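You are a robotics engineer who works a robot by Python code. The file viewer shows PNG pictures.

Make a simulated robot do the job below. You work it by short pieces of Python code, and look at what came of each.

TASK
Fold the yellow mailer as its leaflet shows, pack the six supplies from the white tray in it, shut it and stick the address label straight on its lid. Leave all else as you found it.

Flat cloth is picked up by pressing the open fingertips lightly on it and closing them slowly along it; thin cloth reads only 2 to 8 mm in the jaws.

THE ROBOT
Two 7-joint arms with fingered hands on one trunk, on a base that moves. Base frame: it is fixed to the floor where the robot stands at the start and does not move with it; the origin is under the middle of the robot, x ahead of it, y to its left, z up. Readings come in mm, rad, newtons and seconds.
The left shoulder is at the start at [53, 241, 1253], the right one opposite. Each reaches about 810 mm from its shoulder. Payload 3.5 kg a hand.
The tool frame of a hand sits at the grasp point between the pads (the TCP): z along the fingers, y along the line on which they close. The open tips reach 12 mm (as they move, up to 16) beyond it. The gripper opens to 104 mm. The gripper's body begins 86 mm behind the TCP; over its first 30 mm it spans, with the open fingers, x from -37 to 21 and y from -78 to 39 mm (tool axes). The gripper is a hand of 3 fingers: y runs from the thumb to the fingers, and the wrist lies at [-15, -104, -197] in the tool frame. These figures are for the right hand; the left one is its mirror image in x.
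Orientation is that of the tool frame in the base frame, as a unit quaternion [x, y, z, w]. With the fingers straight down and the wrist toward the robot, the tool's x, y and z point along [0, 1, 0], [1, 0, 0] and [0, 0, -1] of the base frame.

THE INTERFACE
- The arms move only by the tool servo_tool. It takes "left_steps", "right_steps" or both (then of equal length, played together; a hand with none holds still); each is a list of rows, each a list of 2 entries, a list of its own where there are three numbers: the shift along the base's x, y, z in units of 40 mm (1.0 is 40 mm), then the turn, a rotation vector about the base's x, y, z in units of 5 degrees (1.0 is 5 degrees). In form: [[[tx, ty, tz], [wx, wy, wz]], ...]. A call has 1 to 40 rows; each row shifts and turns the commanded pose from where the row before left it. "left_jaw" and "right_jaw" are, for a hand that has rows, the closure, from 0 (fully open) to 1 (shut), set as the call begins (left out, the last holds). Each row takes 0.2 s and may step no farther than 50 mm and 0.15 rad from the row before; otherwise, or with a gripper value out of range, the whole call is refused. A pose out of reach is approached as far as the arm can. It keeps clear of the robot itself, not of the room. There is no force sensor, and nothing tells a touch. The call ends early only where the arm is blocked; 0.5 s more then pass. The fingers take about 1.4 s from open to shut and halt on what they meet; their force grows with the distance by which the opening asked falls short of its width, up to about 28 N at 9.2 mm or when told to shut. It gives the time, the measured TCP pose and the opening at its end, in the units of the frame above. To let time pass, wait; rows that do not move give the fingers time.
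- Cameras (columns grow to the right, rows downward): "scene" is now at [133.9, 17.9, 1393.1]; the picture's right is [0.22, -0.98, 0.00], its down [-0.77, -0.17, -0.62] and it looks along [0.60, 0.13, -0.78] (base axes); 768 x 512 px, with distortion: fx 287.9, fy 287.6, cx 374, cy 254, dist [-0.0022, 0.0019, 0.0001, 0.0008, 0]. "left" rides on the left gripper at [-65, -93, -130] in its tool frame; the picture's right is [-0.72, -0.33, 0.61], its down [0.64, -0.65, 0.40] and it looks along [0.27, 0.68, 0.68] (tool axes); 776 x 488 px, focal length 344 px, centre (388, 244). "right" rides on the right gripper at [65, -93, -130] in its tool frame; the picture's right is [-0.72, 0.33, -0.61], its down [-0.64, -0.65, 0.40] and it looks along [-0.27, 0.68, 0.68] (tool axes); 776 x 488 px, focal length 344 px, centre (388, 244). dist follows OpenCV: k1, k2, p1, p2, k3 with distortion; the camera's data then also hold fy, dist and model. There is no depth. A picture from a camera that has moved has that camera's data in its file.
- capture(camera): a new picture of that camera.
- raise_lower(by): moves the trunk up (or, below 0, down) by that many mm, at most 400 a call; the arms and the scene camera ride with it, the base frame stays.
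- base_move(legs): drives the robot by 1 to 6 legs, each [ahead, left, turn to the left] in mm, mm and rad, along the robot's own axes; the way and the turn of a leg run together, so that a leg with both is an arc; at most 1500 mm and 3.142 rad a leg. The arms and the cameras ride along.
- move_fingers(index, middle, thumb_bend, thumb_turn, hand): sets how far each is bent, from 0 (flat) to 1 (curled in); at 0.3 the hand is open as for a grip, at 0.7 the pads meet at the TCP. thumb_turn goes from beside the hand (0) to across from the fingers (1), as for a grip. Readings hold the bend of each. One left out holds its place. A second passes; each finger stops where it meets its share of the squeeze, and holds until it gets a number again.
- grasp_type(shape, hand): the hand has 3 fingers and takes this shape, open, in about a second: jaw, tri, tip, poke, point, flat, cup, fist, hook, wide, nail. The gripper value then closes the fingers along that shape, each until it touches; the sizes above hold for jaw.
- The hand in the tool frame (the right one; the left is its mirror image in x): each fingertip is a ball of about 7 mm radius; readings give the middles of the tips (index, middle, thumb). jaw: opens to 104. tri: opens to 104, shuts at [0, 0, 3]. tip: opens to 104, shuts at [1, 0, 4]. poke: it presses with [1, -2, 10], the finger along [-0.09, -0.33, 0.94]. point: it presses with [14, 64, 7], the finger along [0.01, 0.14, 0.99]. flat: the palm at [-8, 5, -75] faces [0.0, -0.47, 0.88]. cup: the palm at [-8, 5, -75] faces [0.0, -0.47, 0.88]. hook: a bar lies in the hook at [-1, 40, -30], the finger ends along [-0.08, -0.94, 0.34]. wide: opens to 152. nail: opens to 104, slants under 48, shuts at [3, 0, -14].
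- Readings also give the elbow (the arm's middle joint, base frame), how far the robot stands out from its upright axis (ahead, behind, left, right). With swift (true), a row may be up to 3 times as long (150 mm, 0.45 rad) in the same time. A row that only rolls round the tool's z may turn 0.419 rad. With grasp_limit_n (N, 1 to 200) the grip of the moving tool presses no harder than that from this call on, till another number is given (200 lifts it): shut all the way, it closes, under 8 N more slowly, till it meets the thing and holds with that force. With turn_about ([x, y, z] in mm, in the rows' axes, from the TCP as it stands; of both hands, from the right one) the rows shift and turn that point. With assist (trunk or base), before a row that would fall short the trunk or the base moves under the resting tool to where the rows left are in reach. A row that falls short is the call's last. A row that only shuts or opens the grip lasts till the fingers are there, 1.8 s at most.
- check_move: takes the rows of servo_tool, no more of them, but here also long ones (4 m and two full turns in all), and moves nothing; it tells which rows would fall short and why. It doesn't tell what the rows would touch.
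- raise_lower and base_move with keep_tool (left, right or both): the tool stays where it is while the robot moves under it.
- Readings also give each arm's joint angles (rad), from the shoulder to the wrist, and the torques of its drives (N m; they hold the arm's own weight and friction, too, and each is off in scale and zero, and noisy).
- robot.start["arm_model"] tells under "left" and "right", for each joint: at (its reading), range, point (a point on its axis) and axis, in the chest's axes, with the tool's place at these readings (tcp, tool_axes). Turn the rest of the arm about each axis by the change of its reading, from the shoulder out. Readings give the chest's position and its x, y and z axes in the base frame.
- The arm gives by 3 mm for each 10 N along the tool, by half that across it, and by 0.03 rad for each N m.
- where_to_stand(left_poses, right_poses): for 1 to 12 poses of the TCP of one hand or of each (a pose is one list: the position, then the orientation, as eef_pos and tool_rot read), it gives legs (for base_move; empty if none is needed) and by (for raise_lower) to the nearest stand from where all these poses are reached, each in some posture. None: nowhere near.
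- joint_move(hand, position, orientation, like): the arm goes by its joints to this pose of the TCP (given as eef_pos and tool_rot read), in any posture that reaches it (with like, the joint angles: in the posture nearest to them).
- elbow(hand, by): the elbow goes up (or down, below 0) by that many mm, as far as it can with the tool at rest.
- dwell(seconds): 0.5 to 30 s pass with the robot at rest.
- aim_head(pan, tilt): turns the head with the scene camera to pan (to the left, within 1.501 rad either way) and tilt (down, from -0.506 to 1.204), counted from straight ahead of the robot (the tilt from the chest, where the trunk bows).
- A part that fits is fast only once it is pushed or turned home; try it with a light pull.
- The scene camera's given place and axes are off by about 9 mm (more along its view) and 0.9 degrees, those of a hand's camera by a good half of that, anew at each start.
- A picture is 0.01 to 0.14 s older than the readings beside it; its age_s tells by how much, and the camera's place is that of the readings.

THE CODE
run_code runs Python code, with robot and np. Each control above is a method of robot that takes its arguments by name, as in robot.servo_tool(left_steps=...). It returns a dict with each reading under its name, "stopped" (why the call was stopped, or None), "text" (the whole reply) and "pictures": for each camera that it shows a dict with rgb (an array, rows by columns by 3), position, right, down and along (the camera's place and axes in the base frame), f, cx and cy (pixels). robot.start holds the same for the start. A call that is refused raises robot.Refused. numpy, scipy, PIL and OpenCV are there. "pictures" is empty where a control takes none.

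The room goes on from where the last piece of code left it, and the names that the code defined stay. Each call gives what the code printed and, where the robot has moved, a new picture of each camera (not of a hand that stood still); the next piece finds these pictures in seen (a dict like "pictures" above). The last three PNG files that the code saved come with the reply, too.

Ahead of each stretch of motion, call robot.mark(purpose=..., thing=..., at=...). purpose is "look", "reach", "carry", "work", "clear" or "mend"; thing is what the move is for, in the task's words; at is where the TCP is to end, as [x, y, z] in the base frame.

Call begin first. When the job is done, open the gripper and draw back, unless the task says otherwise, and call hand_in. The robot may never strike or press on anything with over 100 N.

Request:
begin()

```text
The code runs in /workdir/runs/start0.
time_s: 0.0
left_eef_pos: [445.9, 220.0, 1086.7]
left_tool_rot: [0.707, 0.707, 0.0, 0.001]
left_width: 103.9
left_shape: jaw
left_bend: [0.3, 0.3, 0.3, 0.97]
left_fingertips: [[-6.2, 57.4, 3.6], [10.5, 58.8, 4.0], [0.3, -58.9, 1.7]]
left_joint angles: [0.848, 0.637, -0.438, 2.304, 0.698, -2.007, 0.801]
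left_joint torques: [14.02, 2.86, 4.02, 0.85, -0.49, 0.43, 0.28]
left_elbow: [242.5, 409.9, 1089.7]
right_eef_pos: [387.7, -131.5, 986.3]
right_tool_rot: [0.708, 0.707, 0.001, 0.0]
right_width: 103.4
right_shape: jaw
right_bend: [0.3, 0.3, 0.3, 0.97]
right_fingertips: [[6.3, 57.4, 2.9], [-11.4, 59.4, 4.1], [0.1, -59.4, 1.4]]
right_joint angles: [0.326, 0.101, -0.469, 2.424, -0.108, -2.011, 0.424]
right_joint torques: [7.25, -1.22, 0.91, 3.68, -0.12, 0.56, 0.08]
right_elbow: [144.9, -257.2, 964.0]
trunk travel left (down, up): [-349.0, 405.0]
robot x, y, heading: [2.1, 3.8, 0.001]
stands out: [521.0, 240.0, 483.0, 326.0]
chest position: [33.6, 0.6, 1254.1]
chest axes: [[0.9958, 0.0, -0.0917], [0.0, 1.0, 0.0], [0.0917, 0.0, 0.9958]]
head pan, tilt: [0.218, 0.902]
at 0 s; pictures: scene, right, left
```

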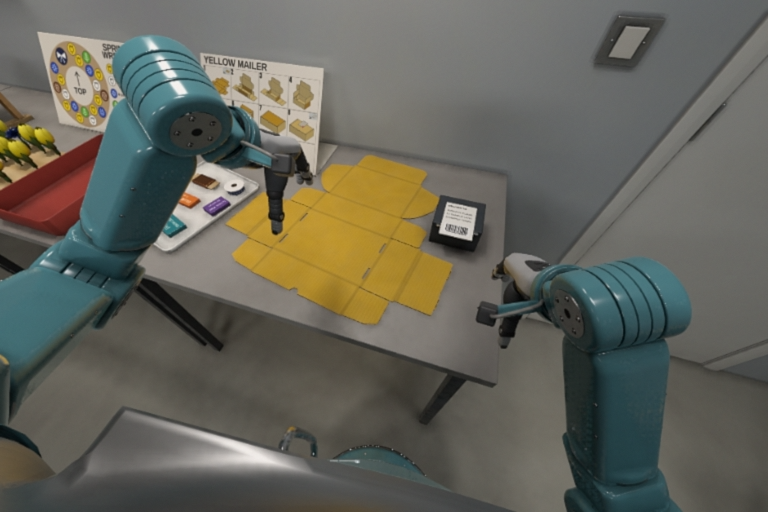

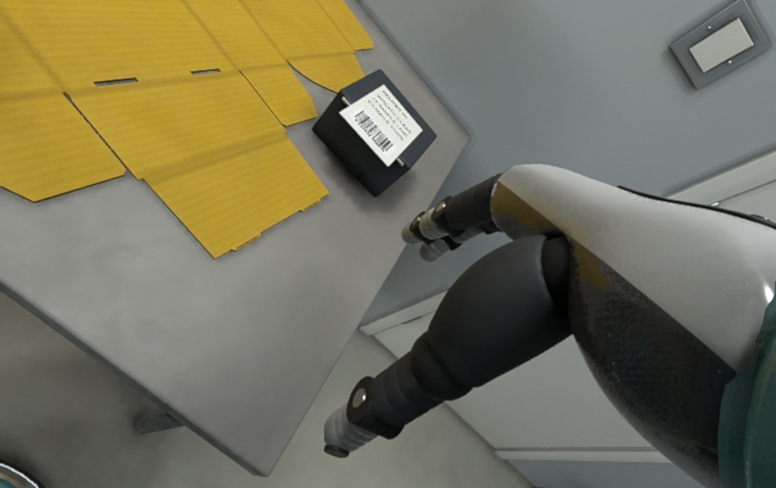

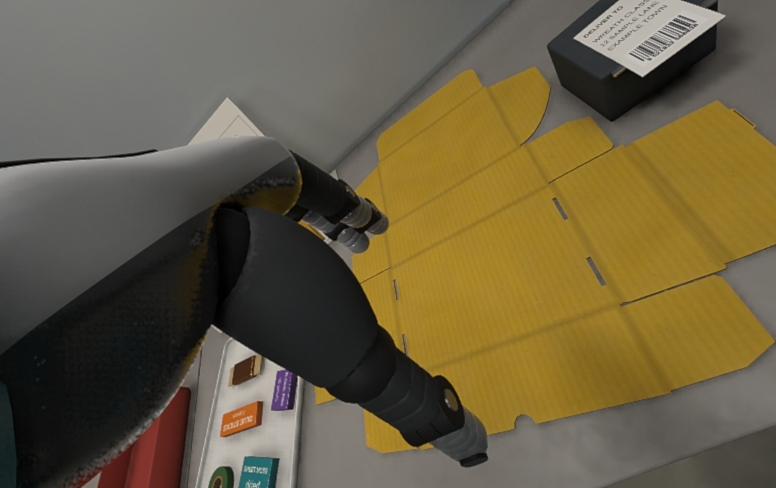

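```python
from PIL import Image
import cv2, json
print(robot.start.keys())
for k,v in robot.start['pictures'].items():
    print(k,{a:b for a,b in v.items() if a!='rgb'})
print(robot.start['arm_model'])
def crop(p,box,s,name):
    im=Image.fromarray(p['rgb']).crop(box); im=im.resize((int(im.width*s),int(im.height*s)),Image.LANCZOS); im.save(name)
S0=robot.start['pictures']
crop(S0['scene'],(190,40,340,190),7,'a.png')
crop(S0['scene'],(140,130,520,350),4,'b.png')
```

```text
dict_keys(['stopped', 'text', 'time_s', 'left_eef_pos', 'left_tool_rot', 'left_width', 'left_shape', 'left_bend', 'left_fingertips', 'left_joint angles', 'left_joint torques', 'left_elbow', 'right_eef_pos', 'right_tool_rot', 'right_width', 'right_shape', 'right_bend', 'right_fingertips', 'right_joint angles', 'right_joint torques', 'right_elbow', 'trunk travel left (down, up)', 'robot x, y, heading', 'stands out', 'chest position', 'chest axes', 'head pan, tilt', 'pictures', 'arm_model'])
scene {'position': array([ 133.9,   17.9, 1393.1]), 'right': array([ 0.2157, -0.9765,  0.    ]), 'down': array([-0.7664, -0.1693, -0.6196]), 'along': array([ 0.605 ,  0.1336, -0.7849]), 'f': 287.9, 'cx': 374.0, 'cy': 254.0, 'fy': 287.6, 'dist': array([-0.0022,  0.0019,  0.0001,  0.0008,  0.    ]), 'model': 'radial', 'age_s': 0.045}
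right {'position': array([ 293.6,  -66.1, 1115.6]), 'right': array([ 0.3262, -0.7201,  0.6124]), 'down': array([-0.6523, -0.6404, -0.4055]), 'along': array([ 0.6842, -0.2672, -0.6787]), 'f': 344.4, 'cx': 388.0, 'cy': 244.0, 'age_s': 0.046}
left {'position': array([ 350.7,  155.4, 1217.8]), 'right': array([-0.327 , -0.7193, -0.6129]), 'down': array([-0.653 ,  0.6409, -0.4037]), 'along': array([ 0.6832,  0.2682, -0.6792]), 'f': 344.4, 'cx': 388.0, 'cy': 244.0, 'age_s': 0.047}
{'left': {'at': [0.84788, 0.63739, -0.4372, 2.30383, 0.69778, -2.00713, 0.80146], 'range': [[-1.15192, 2.96706], [-0.40143, 2.56563], [-2.56563, 2.56563], [0.03491, 2.51327], [-2.86234, 2.86234], [-2.00713, 2.00713], [-3.00197, 3.00197]], 'point': [[20.0, 173.5, 0.0], [20.0, 240.5, 0.0], [74.5, 294.4, -48.1], [224.4, 410.2, -145.6], [268.7, 358.4, -81.5], [303.2, 235.1, 58.0], [340.2, 235.1, 17.3]], 'axis': [[0.0, -1.0, 0.0], [0.6615, 0.0, 0.7499], [-0.6027, -0.595, 0.5317], [0.1241, -0.7281, -0.6742], [-0.1825, 0.6511, -0.7367], [-0.5316, -0.6957, -0.4831], [-0.6725, -0.0001, 0.7401]], 'slides': [False, False, False, False, False, False, False], 'tcp': [425.3, 220.0, -128.9], 'tool_axes': [[-0.0002, 1.0, 0.0], [0.9958, 0.0002, 0.0916], [0.0916, 0.0, -0.9958]]}, 'right': {'at': [0.32585, 0.10175, -0.46967, 2.42444, -0.10804, -2.0101, 0.42342], 'range': [[-1.15192, 2.96706], [-0.40143, 2.56563], [-2.56563, 2.56563], [0.03491, 2.51327], [-2.86234, 2.86234], [-2.00713, 2.00713], [-3.00197, 3.00197]], 'point': [[20.0, -173.5, 0.0], [20.0, -240.5, 0.0], [48.8, -249.7, -85.3], [140.7, -258.2, -277.3], [194.3, -217.2, -212.4], [255.8, -146.7, -47.8], [292.8, -146.7, -88.6]], 'axis': [[0.0, -1.0, 0.0], [-0.9474, 0.0, -0.3201], [0.3184, -0.1015, -0.9425], [0.3997, -0.8871, 0.2306], [0.3249, 0.3724, 0.8693], [0.3049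, -0.9114, 0.2764], [0.6721, 0.0003, -0.7405]], 'slides': [False, False, False, False, False, False, False], 'tcp': [377.8, -131.6, -234.8], 'tool_axes': [[-0.0007, 1.0, -0.0002], [0.9958, 0.0007, 0.0911], [0.0911, -0.0002, -0.9958]]}}
at 0 s; pictures: a.png, b.png
```

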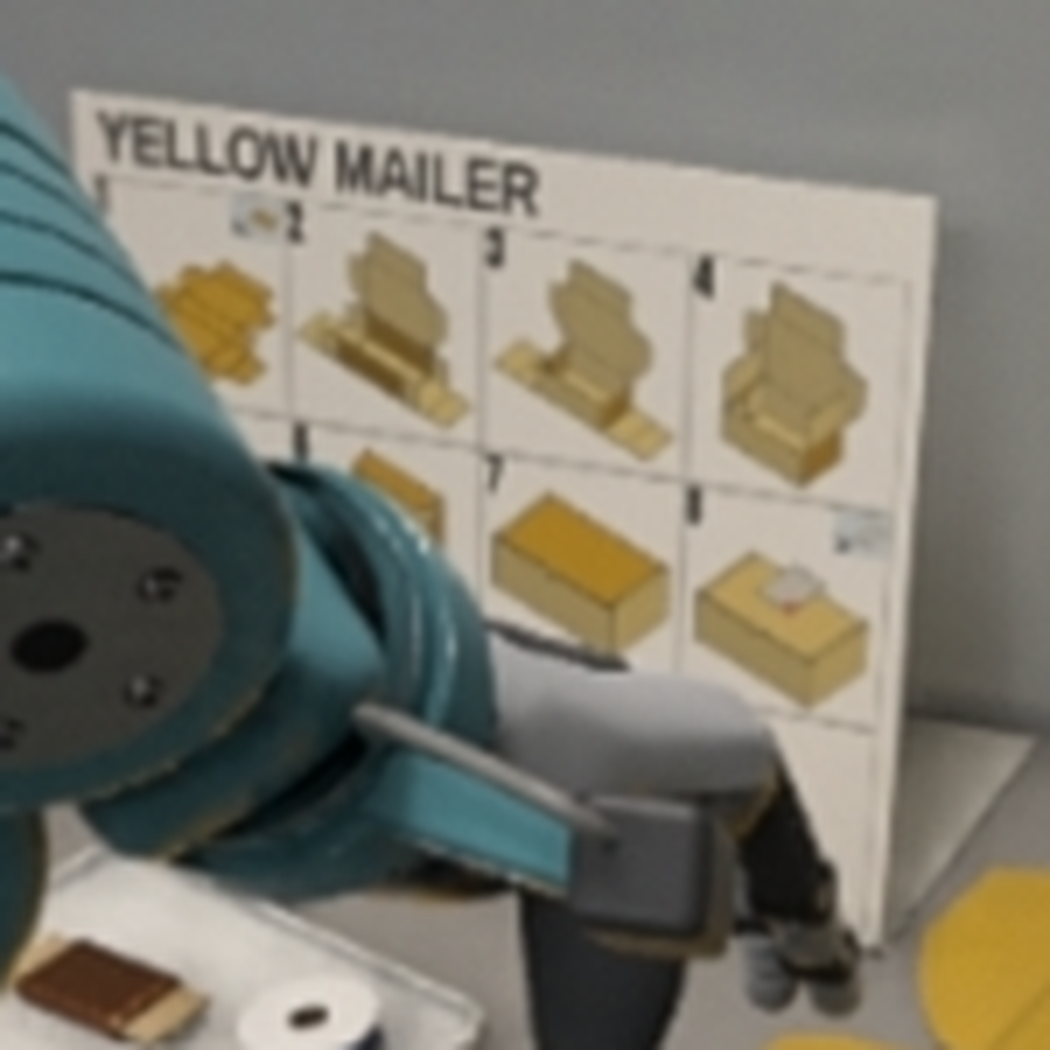

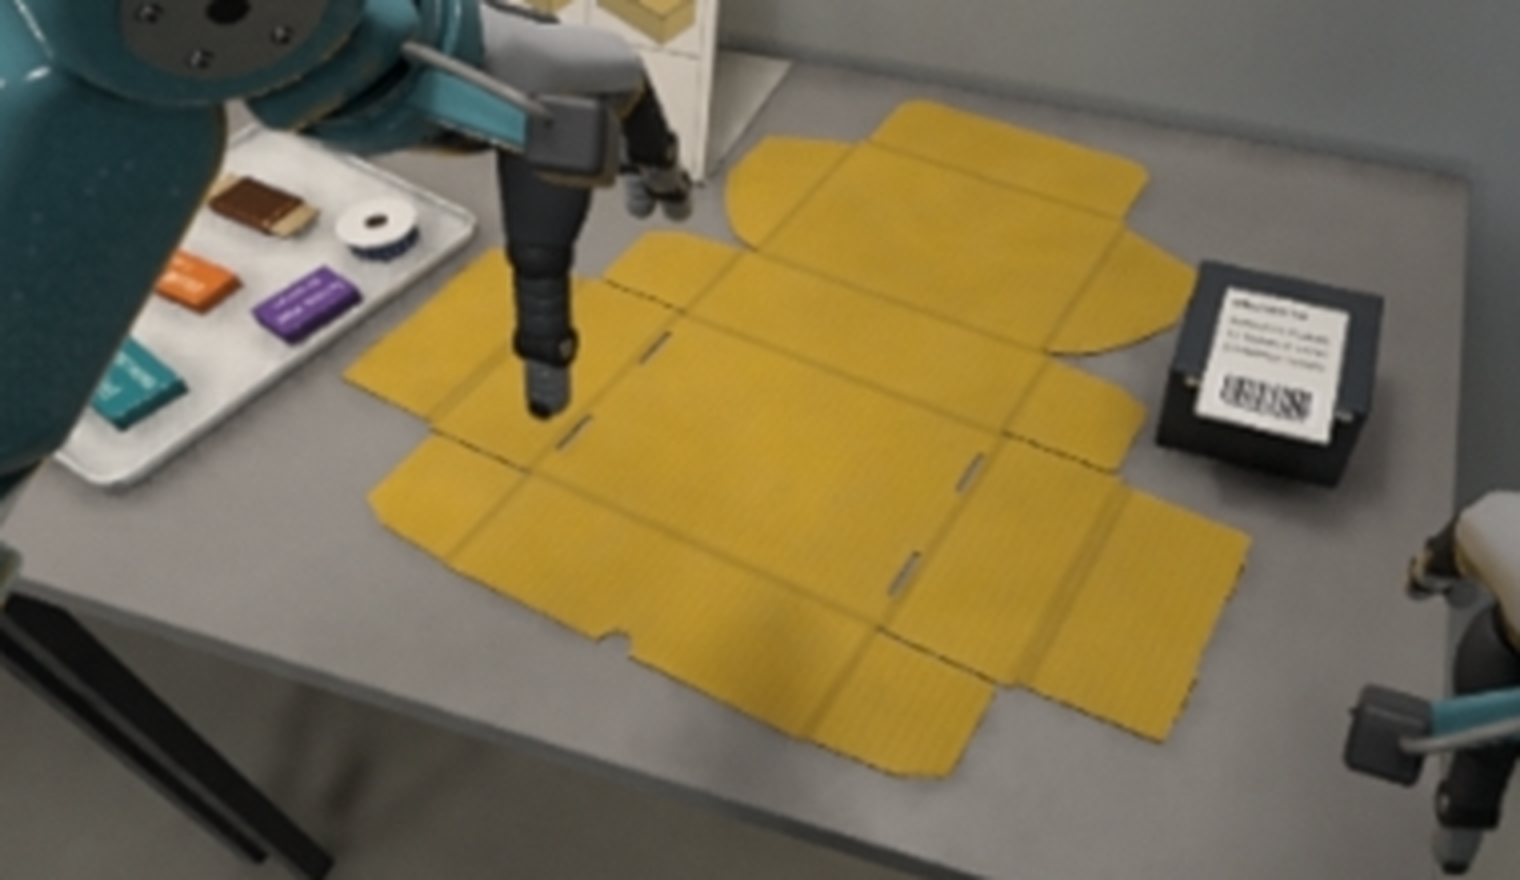

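```python
from scipy.spatial.transform import Rotation as Rot
def ray(p,u,v):
    x=(u-p['cx'])/p['f']; y=(v-p['cy'])/p.get('fy',p['f'])
    if 'dist' in p:
        K=np.array([[p['f'],0,p['cx']],[0,p['fy'],p['cy']],[0,0,1.]])
        x,y=cv2.undistortPoints(np.array([[[u,v]]],float),K,np.array(p['dist']))[0,0]
    d=p['along']+x*p['right']+y*p['down']; return np.array(p['position']),d/np.linalg.norm(d)
def onz(p,u,v,z):
    o,d=ray(p,u,v); return o+d*(z-o[2])/d[2]
def tri(*obs):
    A=np.zeros((3,3));b=np.zeros(3);rs=[]
    for p,u,v in obs:
        o,d=ray(p,u,v);M=np.eye(3)-np.outer(d,d);A+=M;b+=M@o;rs.append((o,M))
    X=np.linalg.solve(A,b); return X.round(1),[round(float(np.linalg.norm(M@(X-o))),1) for o,M in rs]
def proj(p,X):
    d=np.array(X,float)-p['position']; z=d@p['along']
    return np.stack([p['cx']+p['f']*(d@p['right'])/z, p['cy']+p.get('fy',p['f'])*(d@p['down'])/z],-1)
np.set_printoptions(precision=2,suppress=True,linewidth=160)
sc,rc,lc=S0['scene'],S0['right'],S0['left']
print(tri((sc,382.4,247.6),(rc,205,71),(lc,560,208)))
print(tri((sc,365.9,272.9),(rc,116,82),(lc,596,271)))
print(tri((rc,205,71),(lc,560,208)),tri((rc,116,82),(lc,596,271)))
crop(rc,(0,0,480,300),3,'a.png'); crop(lc,(330,0,776,488),3,'b.png')
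```

```text
(array([593. ,  92.7, 829.7]), [4.7, 2.5, 2.4])
(array([509.4, 115.6, 827.5]), [5.0, 3.4, 2.7])
(array([593.1,  90.2, 829.4]), [0.2, 0.2]) (array([509.1, 112.8, 827.6]), [1.6, 1.6])
at 0 s; pictures: a.png, b.png
```

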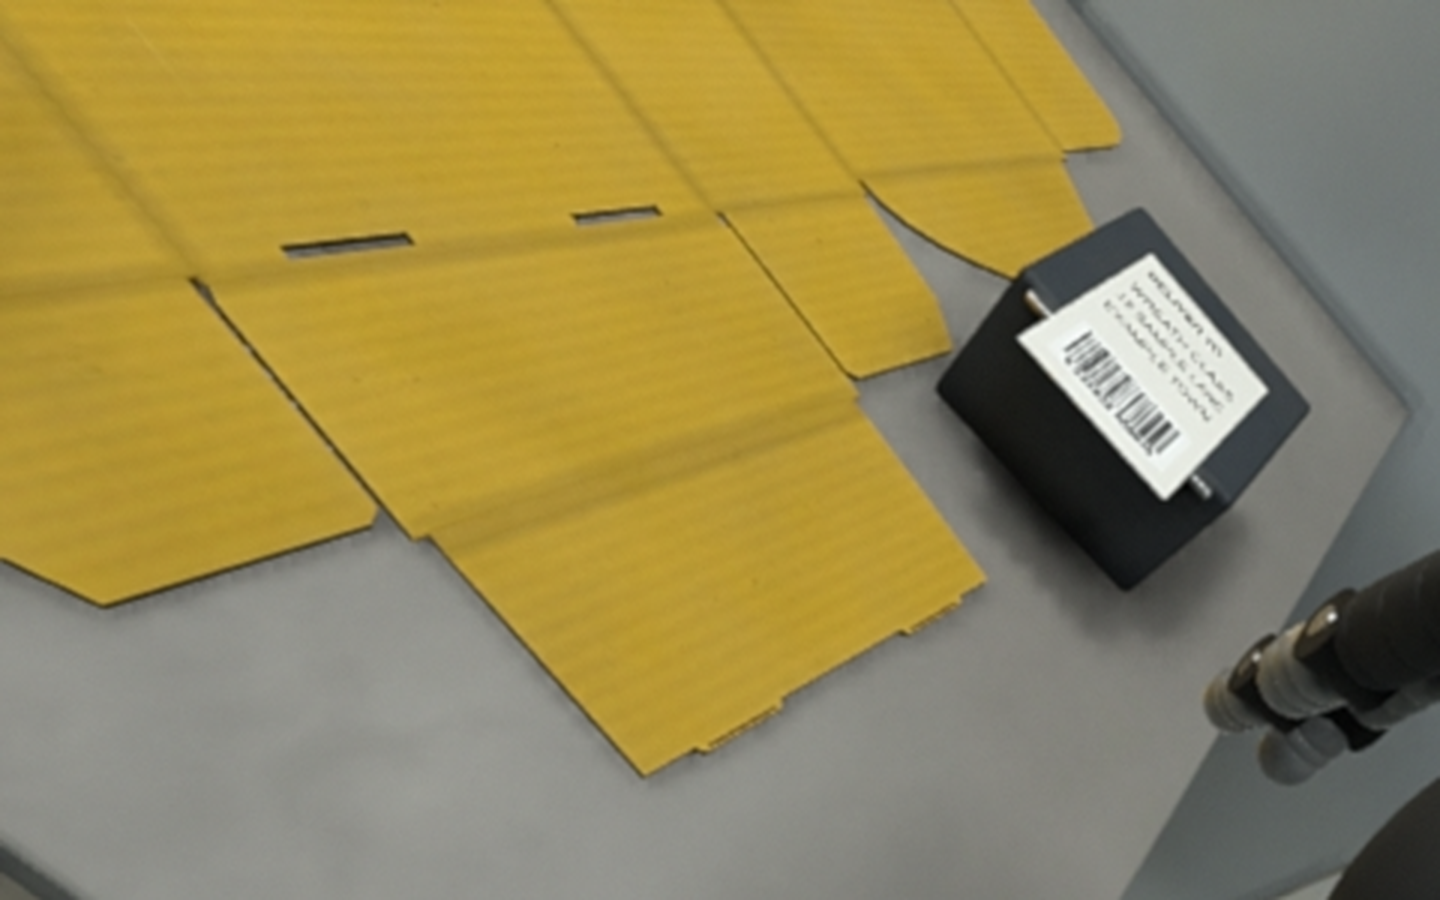

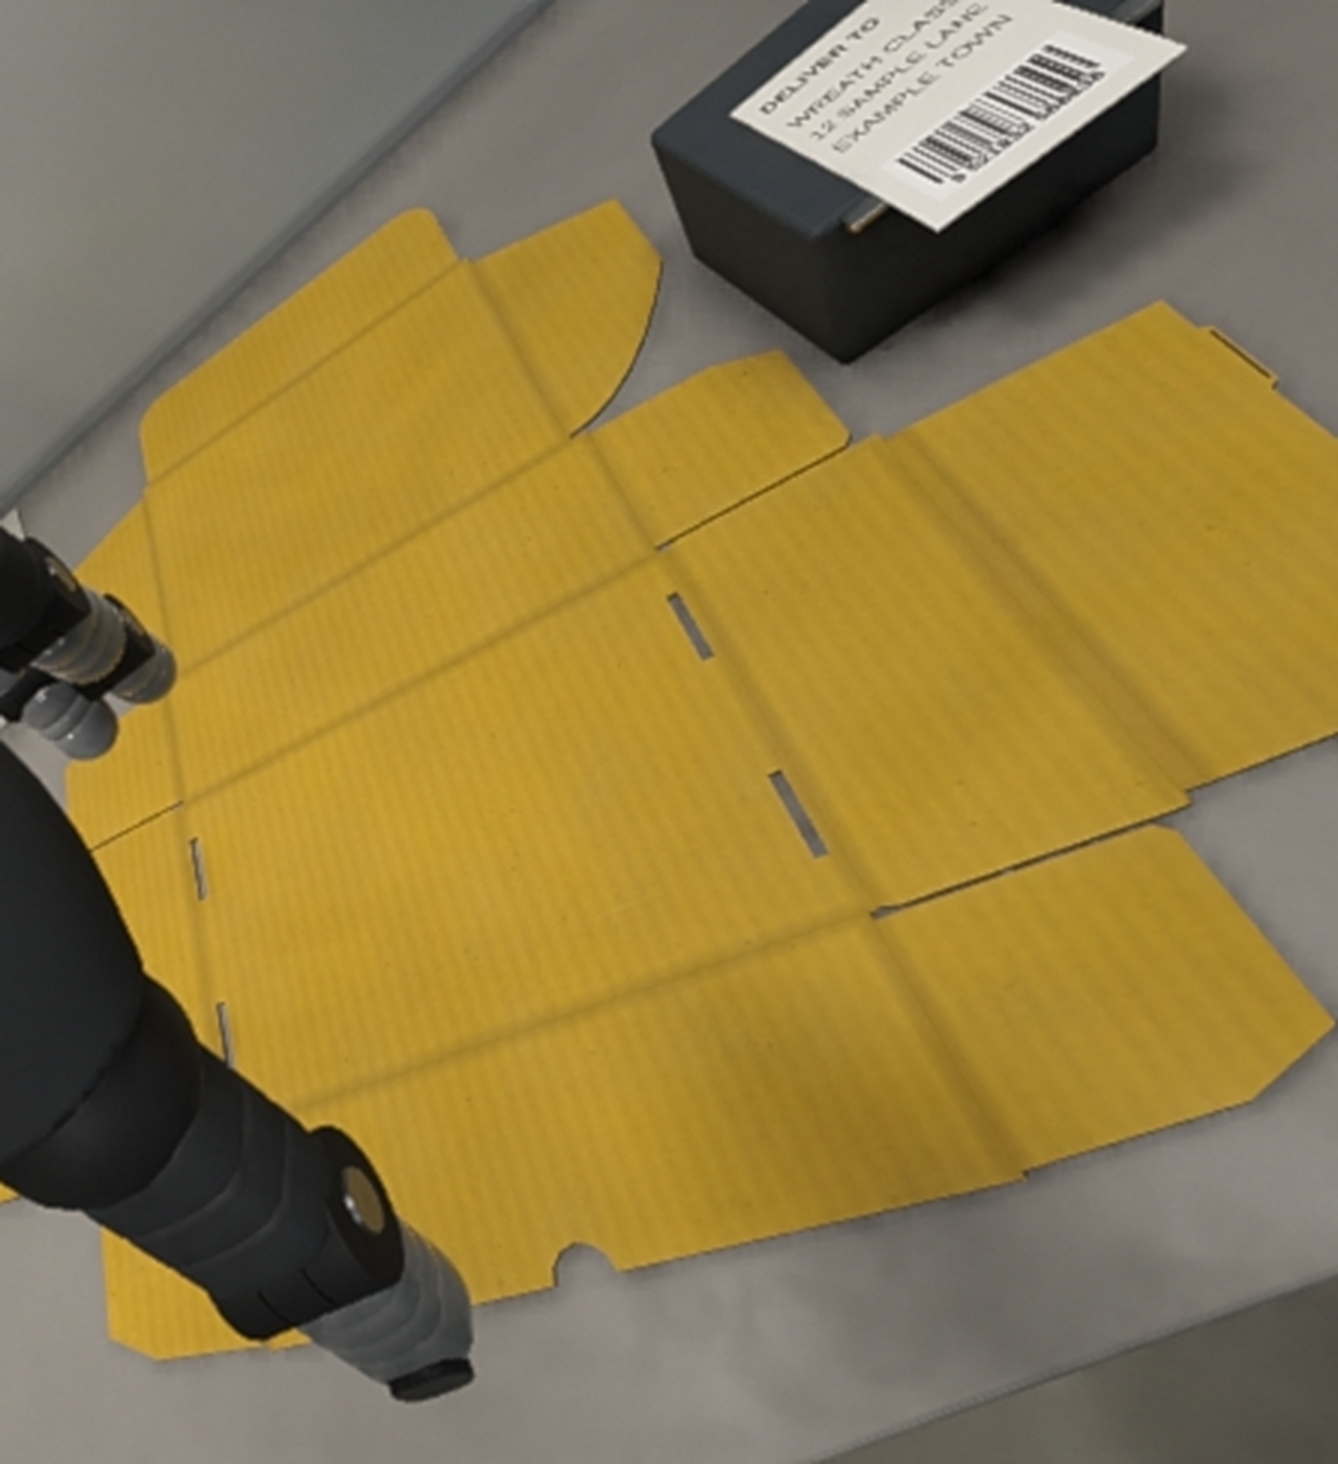

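```python
from PIL import ImageDraw
def ortho(p,z,xr,yr,s=2,name=None,grid=50):
    xs=np.arange(xr[1],xr[0],-1/s); ys=np.arange(yr[1],yr[0],-1/s)
    X,Y=np.meshgrid(xs,ys,indexing='ij')
    P=np.stack([X,Y,np.full_like(X,z)],-1)
    uv=proj(p,P).astype(np.float32)
    im=cv2.remap(p['rgb'],uv[...,0],uv[...,1],cv2.INTER_CUBIC)
    im=Image.fromarray(im); d=ImageDraw.Draw(im)
    if grid:
        for x in range(int(np.ceil(xr[0]/grid))*grid,xr[1],grid):
            for y in range(int(np.ceil(yr[0]/grid))*grid,yr[1],grid):
                u=(yr[1]-y)*s; v=(xr[1]-x)*s
                d.line([u-4,v,u+4,v],fill=(255,0,0)); d.line([u,v-4,u,v+4],fill=(255,0,0))
            d.text((2,(xr[1]-x)*s),str(x),fill=(0,255,255))
        for y in range(int(np.ceil(yr[0]/grid))*grid,yr[1],grid): d.text(((yr[1]-y)*s,2),str(y),fill=(0,255,255))
    if name: im.save(name)
    return im
ortho(sc,829,(300,1050),(-200,800),1.5,'a.png')
ortho(lc,829,(350,1000),(-150,550),2,'b.png')
ortho(rc,829,(350,1000),(-150,550),2,'c.png')
```

```text
at 0 s; pictures: a.png, b.png, c.png
```

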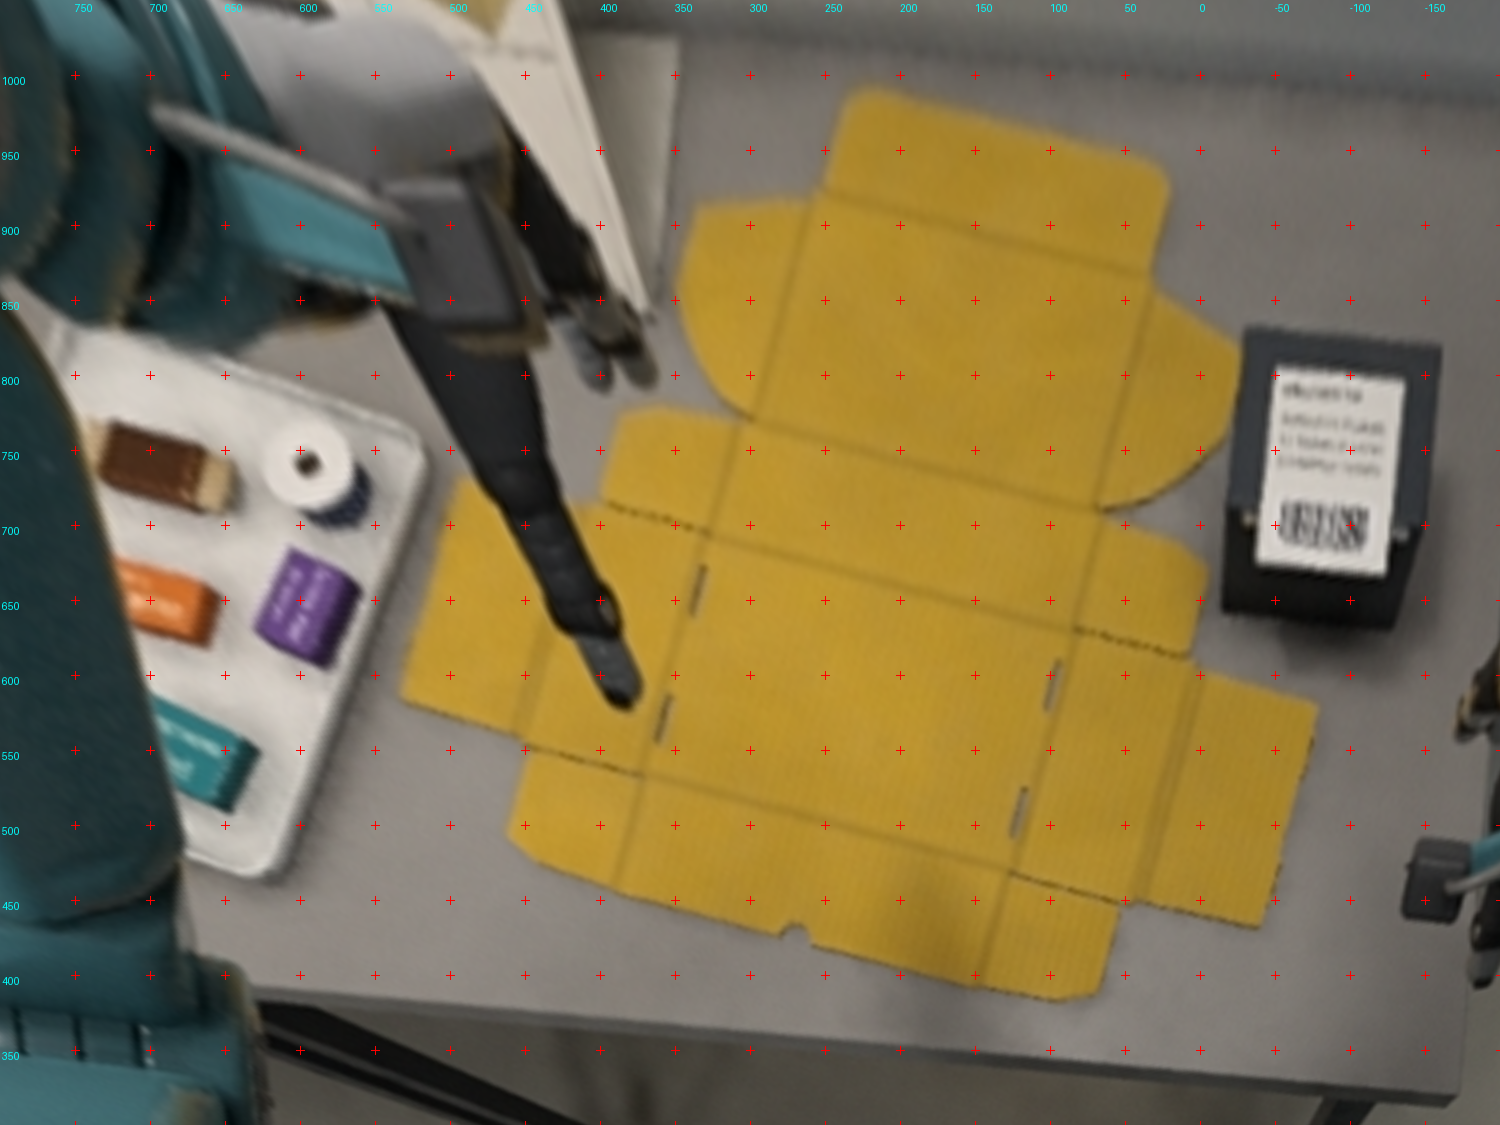

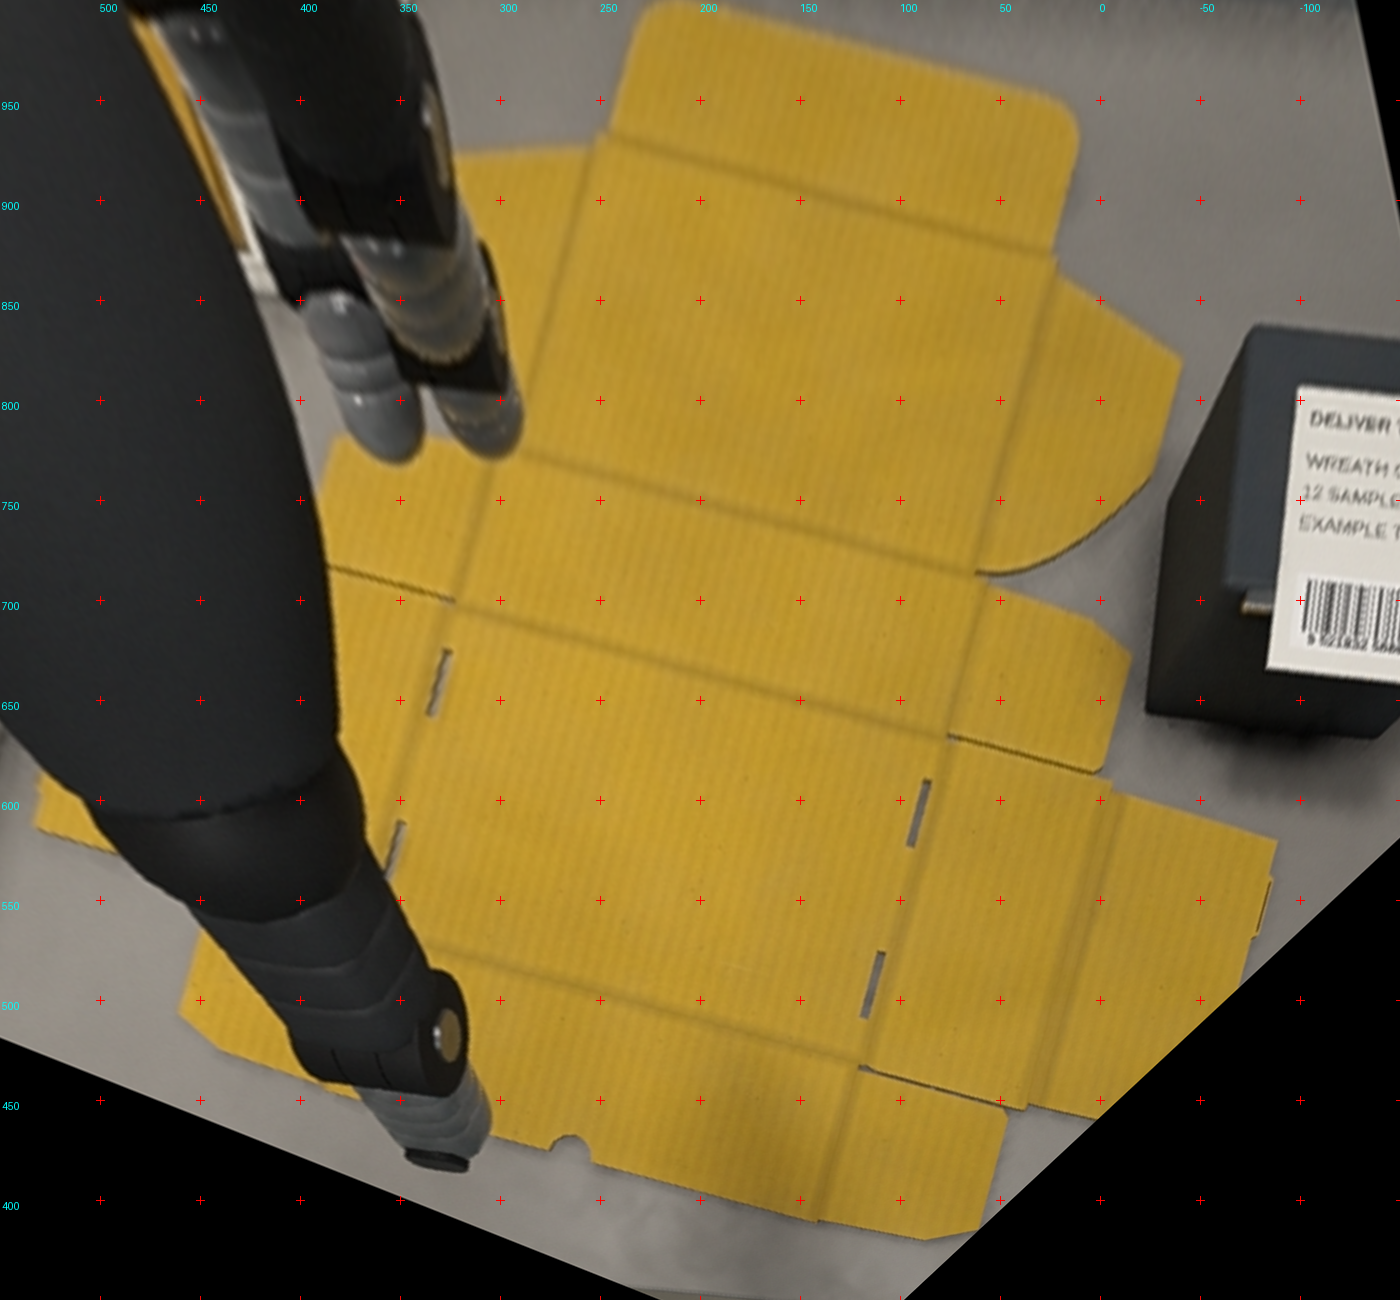

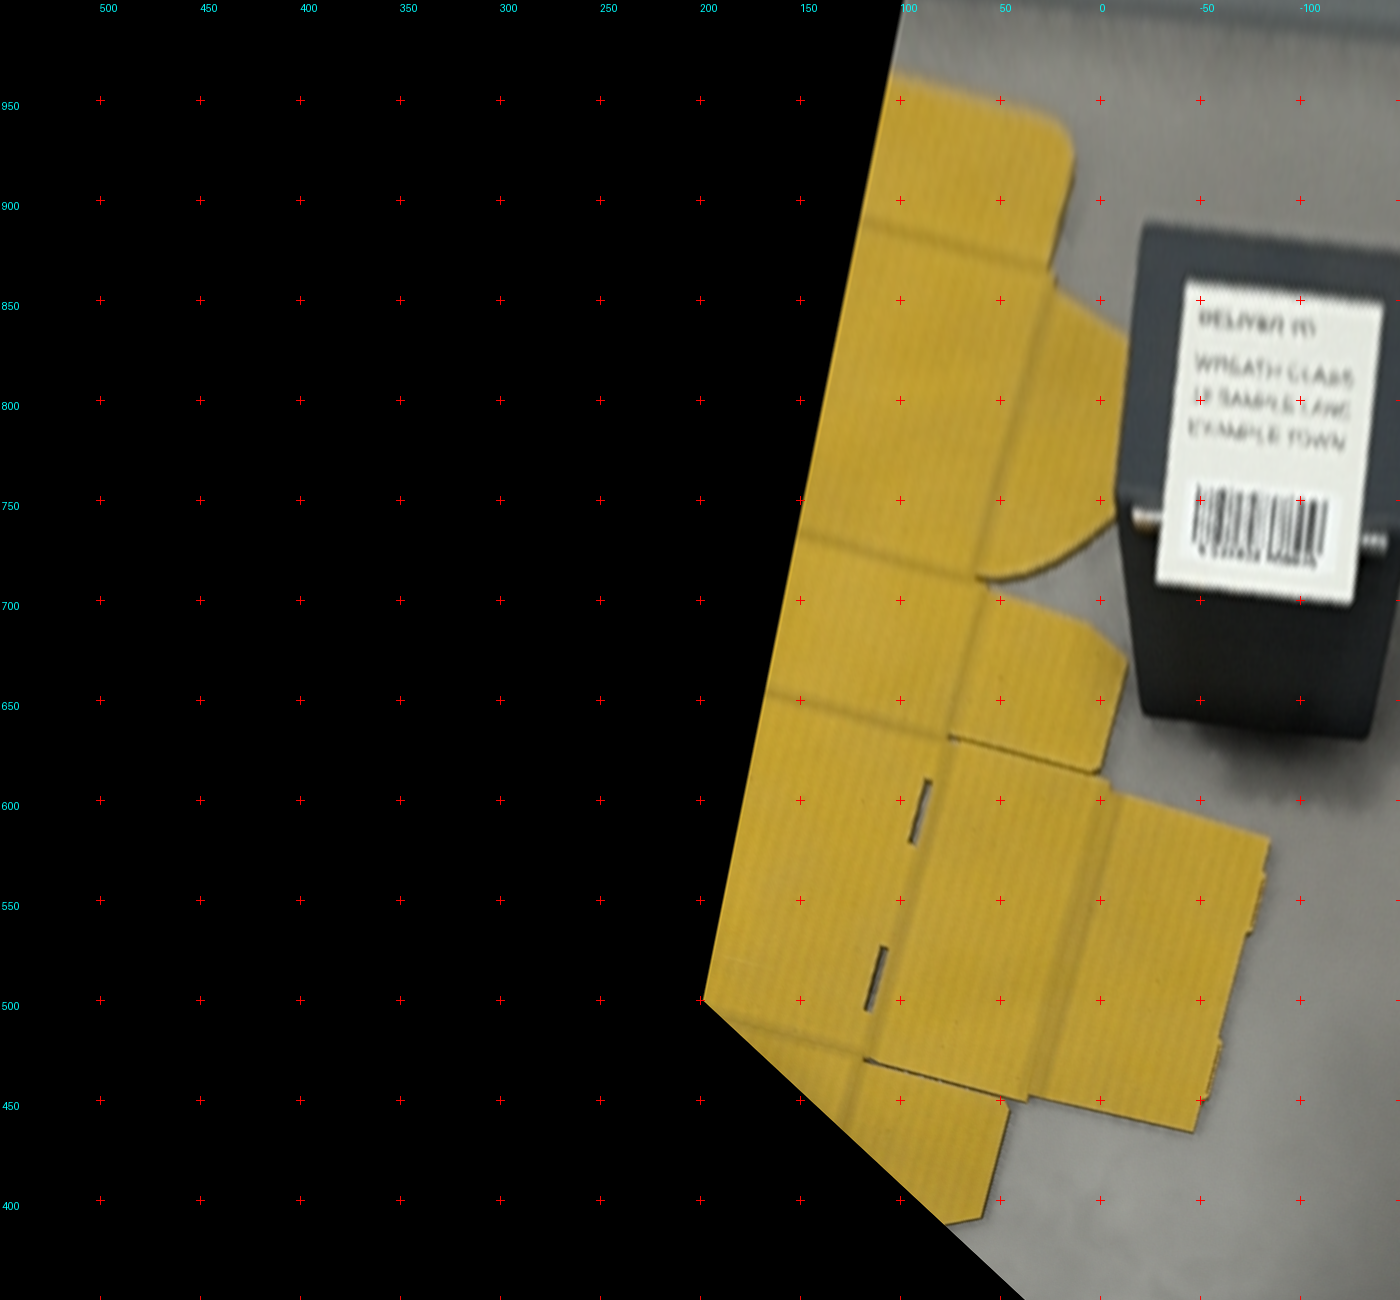

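```python
robot.mark(purpose="reach",thing="yellow mailer",at=[570,450,1087])
r=robot.base_move(legs=[[40,352,-0.262]])
print(r['text'])
```

```text
time_s: 2.6
left_eef_pos: [572.1, 441.9, 1087.7]
left_tool_rot: [0.792, 0.61, 0.001, 0.0]
left_width: 103.9
left_shape: jaw
left_bend: [0.3, 0.3, 0.3, 0.97]
left_fingertips: [[-6.2, 57.4, 3.6], [10.5, 58.8, 4.0], [0.3, -58.9, 1.7]]
left_joint angles: [0.848, 0.637, -0.438, 2.304, 0.698, -2.007, 0.801]
left_joint torques: [14.15, 2.94, 4.18, 0.86, -0.47, 0.54, 0.31]
left_elbow: [428.0, 674.6, 1088.5]
right_eef_pos: [427.8, 117.4, 986.3]
right_tool_rot: [0.793, 0.609, 0.0, 0.0]
right_width: 103.4
right_shape: jaw
right_bend: [0.3, 0.3, 0.3, 0.97]
right_fingertips: [[6.3, 57.4, 2.9], [-11.4, 59.4, 4.1], [0.1, -59.4, 1.4]]
right_joint angles: [0.326, 0.101, -0.469, 2.424, -0.108, -2.011, 0.424]
right_joint torques: [6.89, -1.19, 0.76, 3.62, -0.18, 0.56, 0.06]
right_elbow: [161.4, 54.3, 966.2]
trunk travel left (down, up): [-349.0, 405.0]
robot x, y, heading: [83.0, 339.8, -0.26]
stands out: [521.0, 240.0, 483.0, 326.0]
chest position: [118.3, 335.5, 1254.1]
chest axes: [[0.9621, -0.257, -0.0916], [0.2581, 0.9661, -0.0004], [0.0886, -0.0233, 0.9958]]
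head pan, tilt: [0.218, 0.902]
at 3 s; pictures: scene, right, left
```

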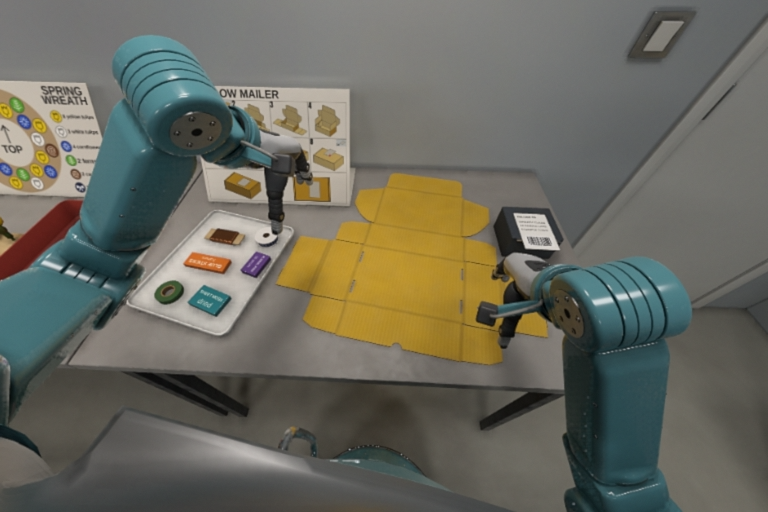

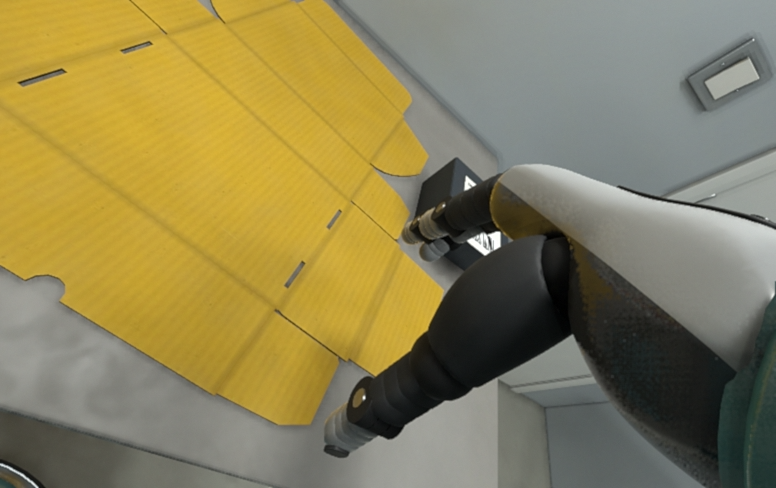

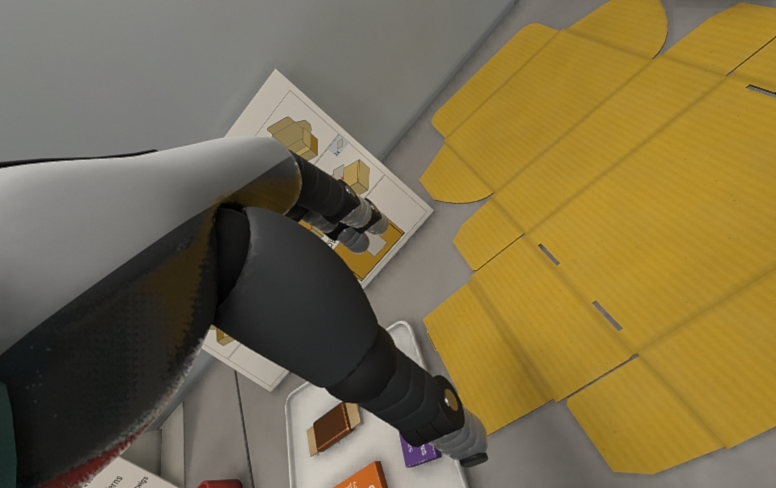

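```python
S1=dict(seen)
s1,r1,l1=S1['scene'],S1['right'],S1['left']
TR=tri((sc,324,68),(s1,350,89),(l1,276,69),(lc,227,97)); BR=tri((s1,350,206),(l1,433,211)); BL=tri((s1,209,201),(l1,272,391))
print(TR,BR,BL)
def camof(hand,pos,R):
    m=1 if hand=='right' else -1
    P=S0[hand]; R0=Rot.from_quat(robot.start[hand+'_tool_rot']).as_matrix(); p0=np.array(robot.start[hand+'_eef_pos'])
    out=dict(P); 
    out['position']=np.array(pos)+R@(R0.T@(P['position']-p0))
    for k in('right','down','along'): out[k]=R@(R0.T@P[k])
    return out
Rdown=np.array([[0,1,0],[1,0,0],[0,0,-1.]]).T
def Rz(a): return Rot.from_euler('z',a,degrees=True).as_matrix()
def Ry(a): return Rot.from_euler('y',a,degrees=True).as_matrix()
def Rx(a): return Rot.from_euler('x',a,degrees=True).as_matrix()
cs=np.array([TR[0],BR[0],BL[0],BL[0]+TR[0]-BR[0]]); print(cs)
for pos,yaw,pit in [([660,600,960],20,-10),([680,620,950],20,-15),([660,620,930],25,-15),([700,640,930],20,-15),([700,600,950],30,-20)]:
    R=Rz(yaw)@Ry(pit)@Rdown; c=camof('left',pos,R); print(pos,yaw,pit,c['position'],proj(c,cs).round().tolist())
```

```text
(array([ 987. ,  348.7, 1088.9]), [3.4, 5.0, 2.9, 5.1]) (array([832.5, 366.3, 842.4]), [3.1, 3.1]) (array([916.1, 803.8, 802. ]), [1.1, 1.1])
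[[ 987.   348.7 1088.9]
 [ 832.5  366.3  842.4]
 [ 916.1  803.8  802. ]
 [1070.6  786.2 1048.5]]
[660, 600, 960] 20 -10 [ 572.83  499.33 1072.65] [[615.0, -484.0], [788.0, 40.0], [366.0, 245.0], [262.0, 68.0]]
[680, 620, 950] 20 -15 [ 584.02  516.12 1052.08] [[662.0, -519.0], [882.0, 22.0], [383.0, 260.0], [283.0, 79.0]]
[660, 620, 930] 25 -15 [ 573.44  508.15 1032.08] [[730.0, -713.0], [929.0, -33.0], [387.0, 229.0], [294.0, 41.0]]
[700, 640, 930] 20 -15 [ 604.02  536.12 1032.08] [[728.0, -723.0], [987.0, -38.0], [381.0, 257.0], [275.0, 63.0]]
[700, 600, 950] 30 -20 [ 616.23  476.83 1040.74] [[813.0, -695.0], [1048.0, 62.0], [407.0, 263.0], [325.0, 74.0]]
at 3 s; pictures: none, as the robot has not moved
```

```python
BLp=onz(s1,209,201,835); print(BLp, onz(s1,350,206,835))
cs=np.array([TR[0],BR[0],BLp,BLp+TR[0]-BR[0]])
from matplotlib.path import Path
```

```text
[875.74 776.25 835.  ] [836.52 367.96 835.  ]
Traceback (most recent call last):
  File "code6", line 4, in <module>
    from matplotlib.path import Path
ModuleNotFoundError: No module named 'matplotlib'
at 3 s; pictures: none, as the robot has not moved
```

```python
mask=np.full((488,776),255,np.uint8)
cv2.fillPoly(mask,[np.array([(0,165),(290,132),(392,212),(372,258),(490,440),(480,488),(0,488)])],0)
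mask[0,:]=mask[-1,:]=0; mask[:,0]=mask[:,-1]=0
dist=cv2.distanceTransform(mask,cv2.DIST_L2,5)
ed=np.array([cs[i]*(1-t)+cs[(i+1)%4]*t for i in range(4) for t in np.linspace(0,1,6)])
rng=np.random.default_rng(0); best=[]
R0=Rot.from_quat(r['left_tool_rot']).as_matrix()
for i in range(60000):
    pos=rng.uniform([500,400,960],[760,700,1200]); yaw=rng.uniform(-20,70); pit=rng.uniform(-60,0); rol=rng.uniform(-30,30)
    R=Rz(yaw)@Ry(pit)@Rx(rol)@Rdown; c=camof('left',pos,R); uv=proj(c,ed)
    if uv.min()<0 or uv[:,0].max()>775 or uv[:,1].max()>487: continue
    if dist[uv[:,1].astype(int),uv[:,0].astype(int)].min()<3: continue
    a=cv2.contourArea(uv.astype(np.float32)); ang=np.degrees(Rot.from_matrix(R@R0.T).magnitude())
    best.append((a,ang,pos.round(),round(yaw),round(pit),round(rol)))
best.sort(key=lambda b:-b[0]+b[1]*300)
for b in best[:12]: print(b)
```

```text
(90389.8596554054, np.float64(72.15467595624483), array([ 667.,  451., 1081.]), 55, -29, -19)
(89278.75624657352, np.float64(74.40588236028873), array([ 657.,  452., 1049.]), 58, -22, -25)
(85643.9806586859, np.float64(63.6155160394293), array([ 675.,  497., 1145.]), 48, -13, -16)
(87429.6124008547, np.float64(81.29298920237022), array([ 676.,  419., 1084.]), 65, -33, -24)
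(83662.10916243975, np.float64(69.70036010877057), array([ 704.,  416., 1146.]), 51, -24, 1)
(79558.33259174495, np.float64(65.33142588166933), array([ 711.,  434., 1134.]), 49, -16, -5)
(75260.61608681997, np.float64(55.34875010221898), array([ 635.,  516., 1183.]), 40, -12, -8)
(81039.11377889884, np.float64(74.75190198807984), array([ 621.,  431., 1082.]), 58, -29, -17)
(73578.61263713415, np.float64(51.5128705139114), array([ 640.,  494., 1133.]), 33, -22, -6)
(75350.27533611073, np.float64(58.156347467785885), array([ 576.,  571., 1071.]), 37, -29, -25)
(73681.68522763331, np.float64(52.62986950171514), array([ 577.,  634., 1116.]), 33, -7, -26)
(75361.19085180352, np.float64(60.905956305116426), array([ 622.,  470., 1161.]), 43, -22, -6)
at 3 s; pictures: none, as the robot has not moved
```

```python
ST=dict(r)
def pose(h): return np.array(ST[h+'_eef_pos'],float),Rot.from_quat(ST[h+'_tool_rot']).as_matrix()
CMD={h:pose(h) for h in('left','right')}
def sync(*hs):
    for h in (hs or ('left','right')): CMD[h]=pose(h)
def upd(r):
    ST.update({k:v for k,v in r.items() if k!='pictures'}); return r
def seglen(a,b,v,w):
    return max(np.linalg.norm(np.array(b[0])-a[0])/v, Rot.from_matrix(b[1]@a[1].T).magnitude()/w)
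def interp(a,b,t):
    rv=Rot.from_matrix(b[1]@a[1].T).as_rotvec()
    return (np.array(a[0])*(1-t)+np.array(b[0],float)*t, Rot.from_rotvec(rv*t).as_matrix()@a[1])
def plan(L=None,R=None,v=40,w=0.13):
    W={'left':L,'right':R}; W={h:x for h,x in W.items() if x}
    n=max(len(x) for x in W.values()); P={h:[CMD[h]] for h in W}
    for i in range(n):
        vi=v[i] if isinstance(v,(list,tuple)) else v
        tg={h:(W[h][i] if i<len(W[h]) and W[h][i] is not None else P[h][-1]) for h in W}
        k=max(1,int(np.ceil(max(seglen(P[h][-1],tg[h],vi,w) for h in W)-1e-6)))
        for h in W:
            a=P[h][-1]; P[h]+=[interp(a,tg[h],(j+1)/k) for j in range(k)]
    return P
def rows(ps):
    return [[((b[0]-a[0])/40).tolist(),(Rot.from_matrix(b[1]@a[1].T).as_rotvec()/np.radians(5)).tolist()] for a,b in zip(ps[:-1],ps[1:])]
def report(hs=('left','right')):
    for h in hs:
        p,Rm=pose(h); print(h,p,'err',(p-CMD[h][0]).round(1),'rot err',np.degrees(Rot.from_matrix(Rm@CMD[h][1].T).as_rotvec()).round(1),'w',ST[h+'_width'],'q',ST[h+'_joint angles'])
def chk(L=None,R=None,v=40,w=0.13):
    P=plan(L,R,v,w); kw={h+'_steps':rows(P[h]) for h in P}
    if max(len(x) for x in kw.values())>40: P=plan(L,R,200,0.5); kw={h+'_steps':rows(P[h]) for h in P}
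    o=robot.check_move(**kw); print(o['text']); return o
def go(L=None,R=None,v=40,w=0.13,quiet=False,**kw):
    P=plan(L,R,v,w); n=len(next(iter(P.values())))-1; i=0
    while i<n:
        j=min(n,i+40)
        o=upd(robot.servo_tool(**{h+'_steps':rows(P[h][i:j+1]) for h in P},**kw))
        for h in P: CMD[h]=P[h][j]
        if o['stopped']:
            print('STOPPED',o['stopped']); report(P.keys()); sync(*P.keys()); return o
        i=j
    if not quiet: report(P.keys())
    return o
T=([650,500,1130],Rz(42)@Ry(-18)@Rx(-14)@Rdown)
print(proj(camof('left',*T),cs))
chk(L=[T])
```

```text
[[724.54  25.25]
 [730.47 351.26]
 [410.56 306.43]
 [386.22 142.94]]
every row is in reach
left fingertips at the last pose, as now bent (base frame): [[695.0, 532.0, 1146.0], [686.0, 546.0, 1142.0], [608.0, 462.0, 1110.0]]
at 3 s; pictures: scene
```

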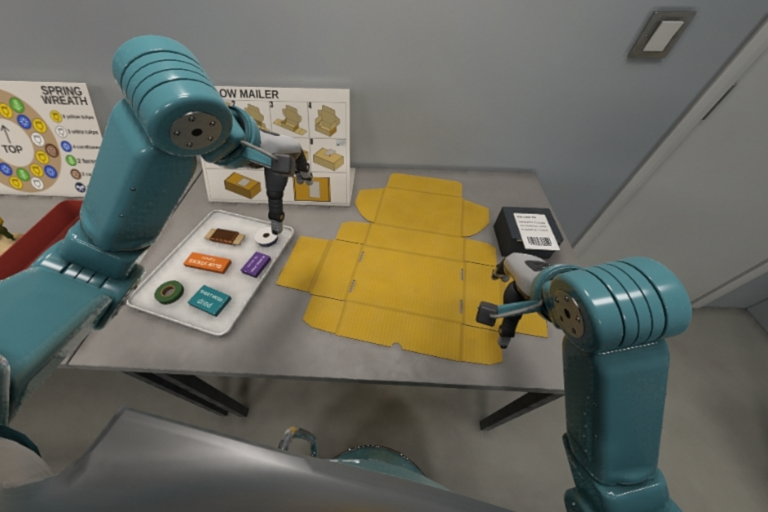

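```python
T=([660,490,1100],Rz(48)@Ry(-24)@Rx(-17)@Rdown)
print(proj(camof('left',*T),cs))
robot.mark(purpose="look",thing="leaflet",at=T[0])
o=go(L=[T])
p=robot.capture(camera='left')['pictures']['left']; LF=p
uv=proj(p,cs); print(uv)
```

```text
[[763.16  21.99]
 [762.34 393.73]
 [416.46 316.  ]
 [404.94 147.58]]
left [ 661.1  489.6 1099.6] err [ 1.1 -0.4 -0.4] rot err [-0.   0.2 -0.1] w 103.9 q [1.759, 0.773, -1.782, 2.126, 0.611, -2.016, 2.33]
[[763.47  20.2 ]
 [762.28 394.21]
 [415.43 315.91]
 [403.87 146.97]]
at 5 s; pictures: scene, left
```

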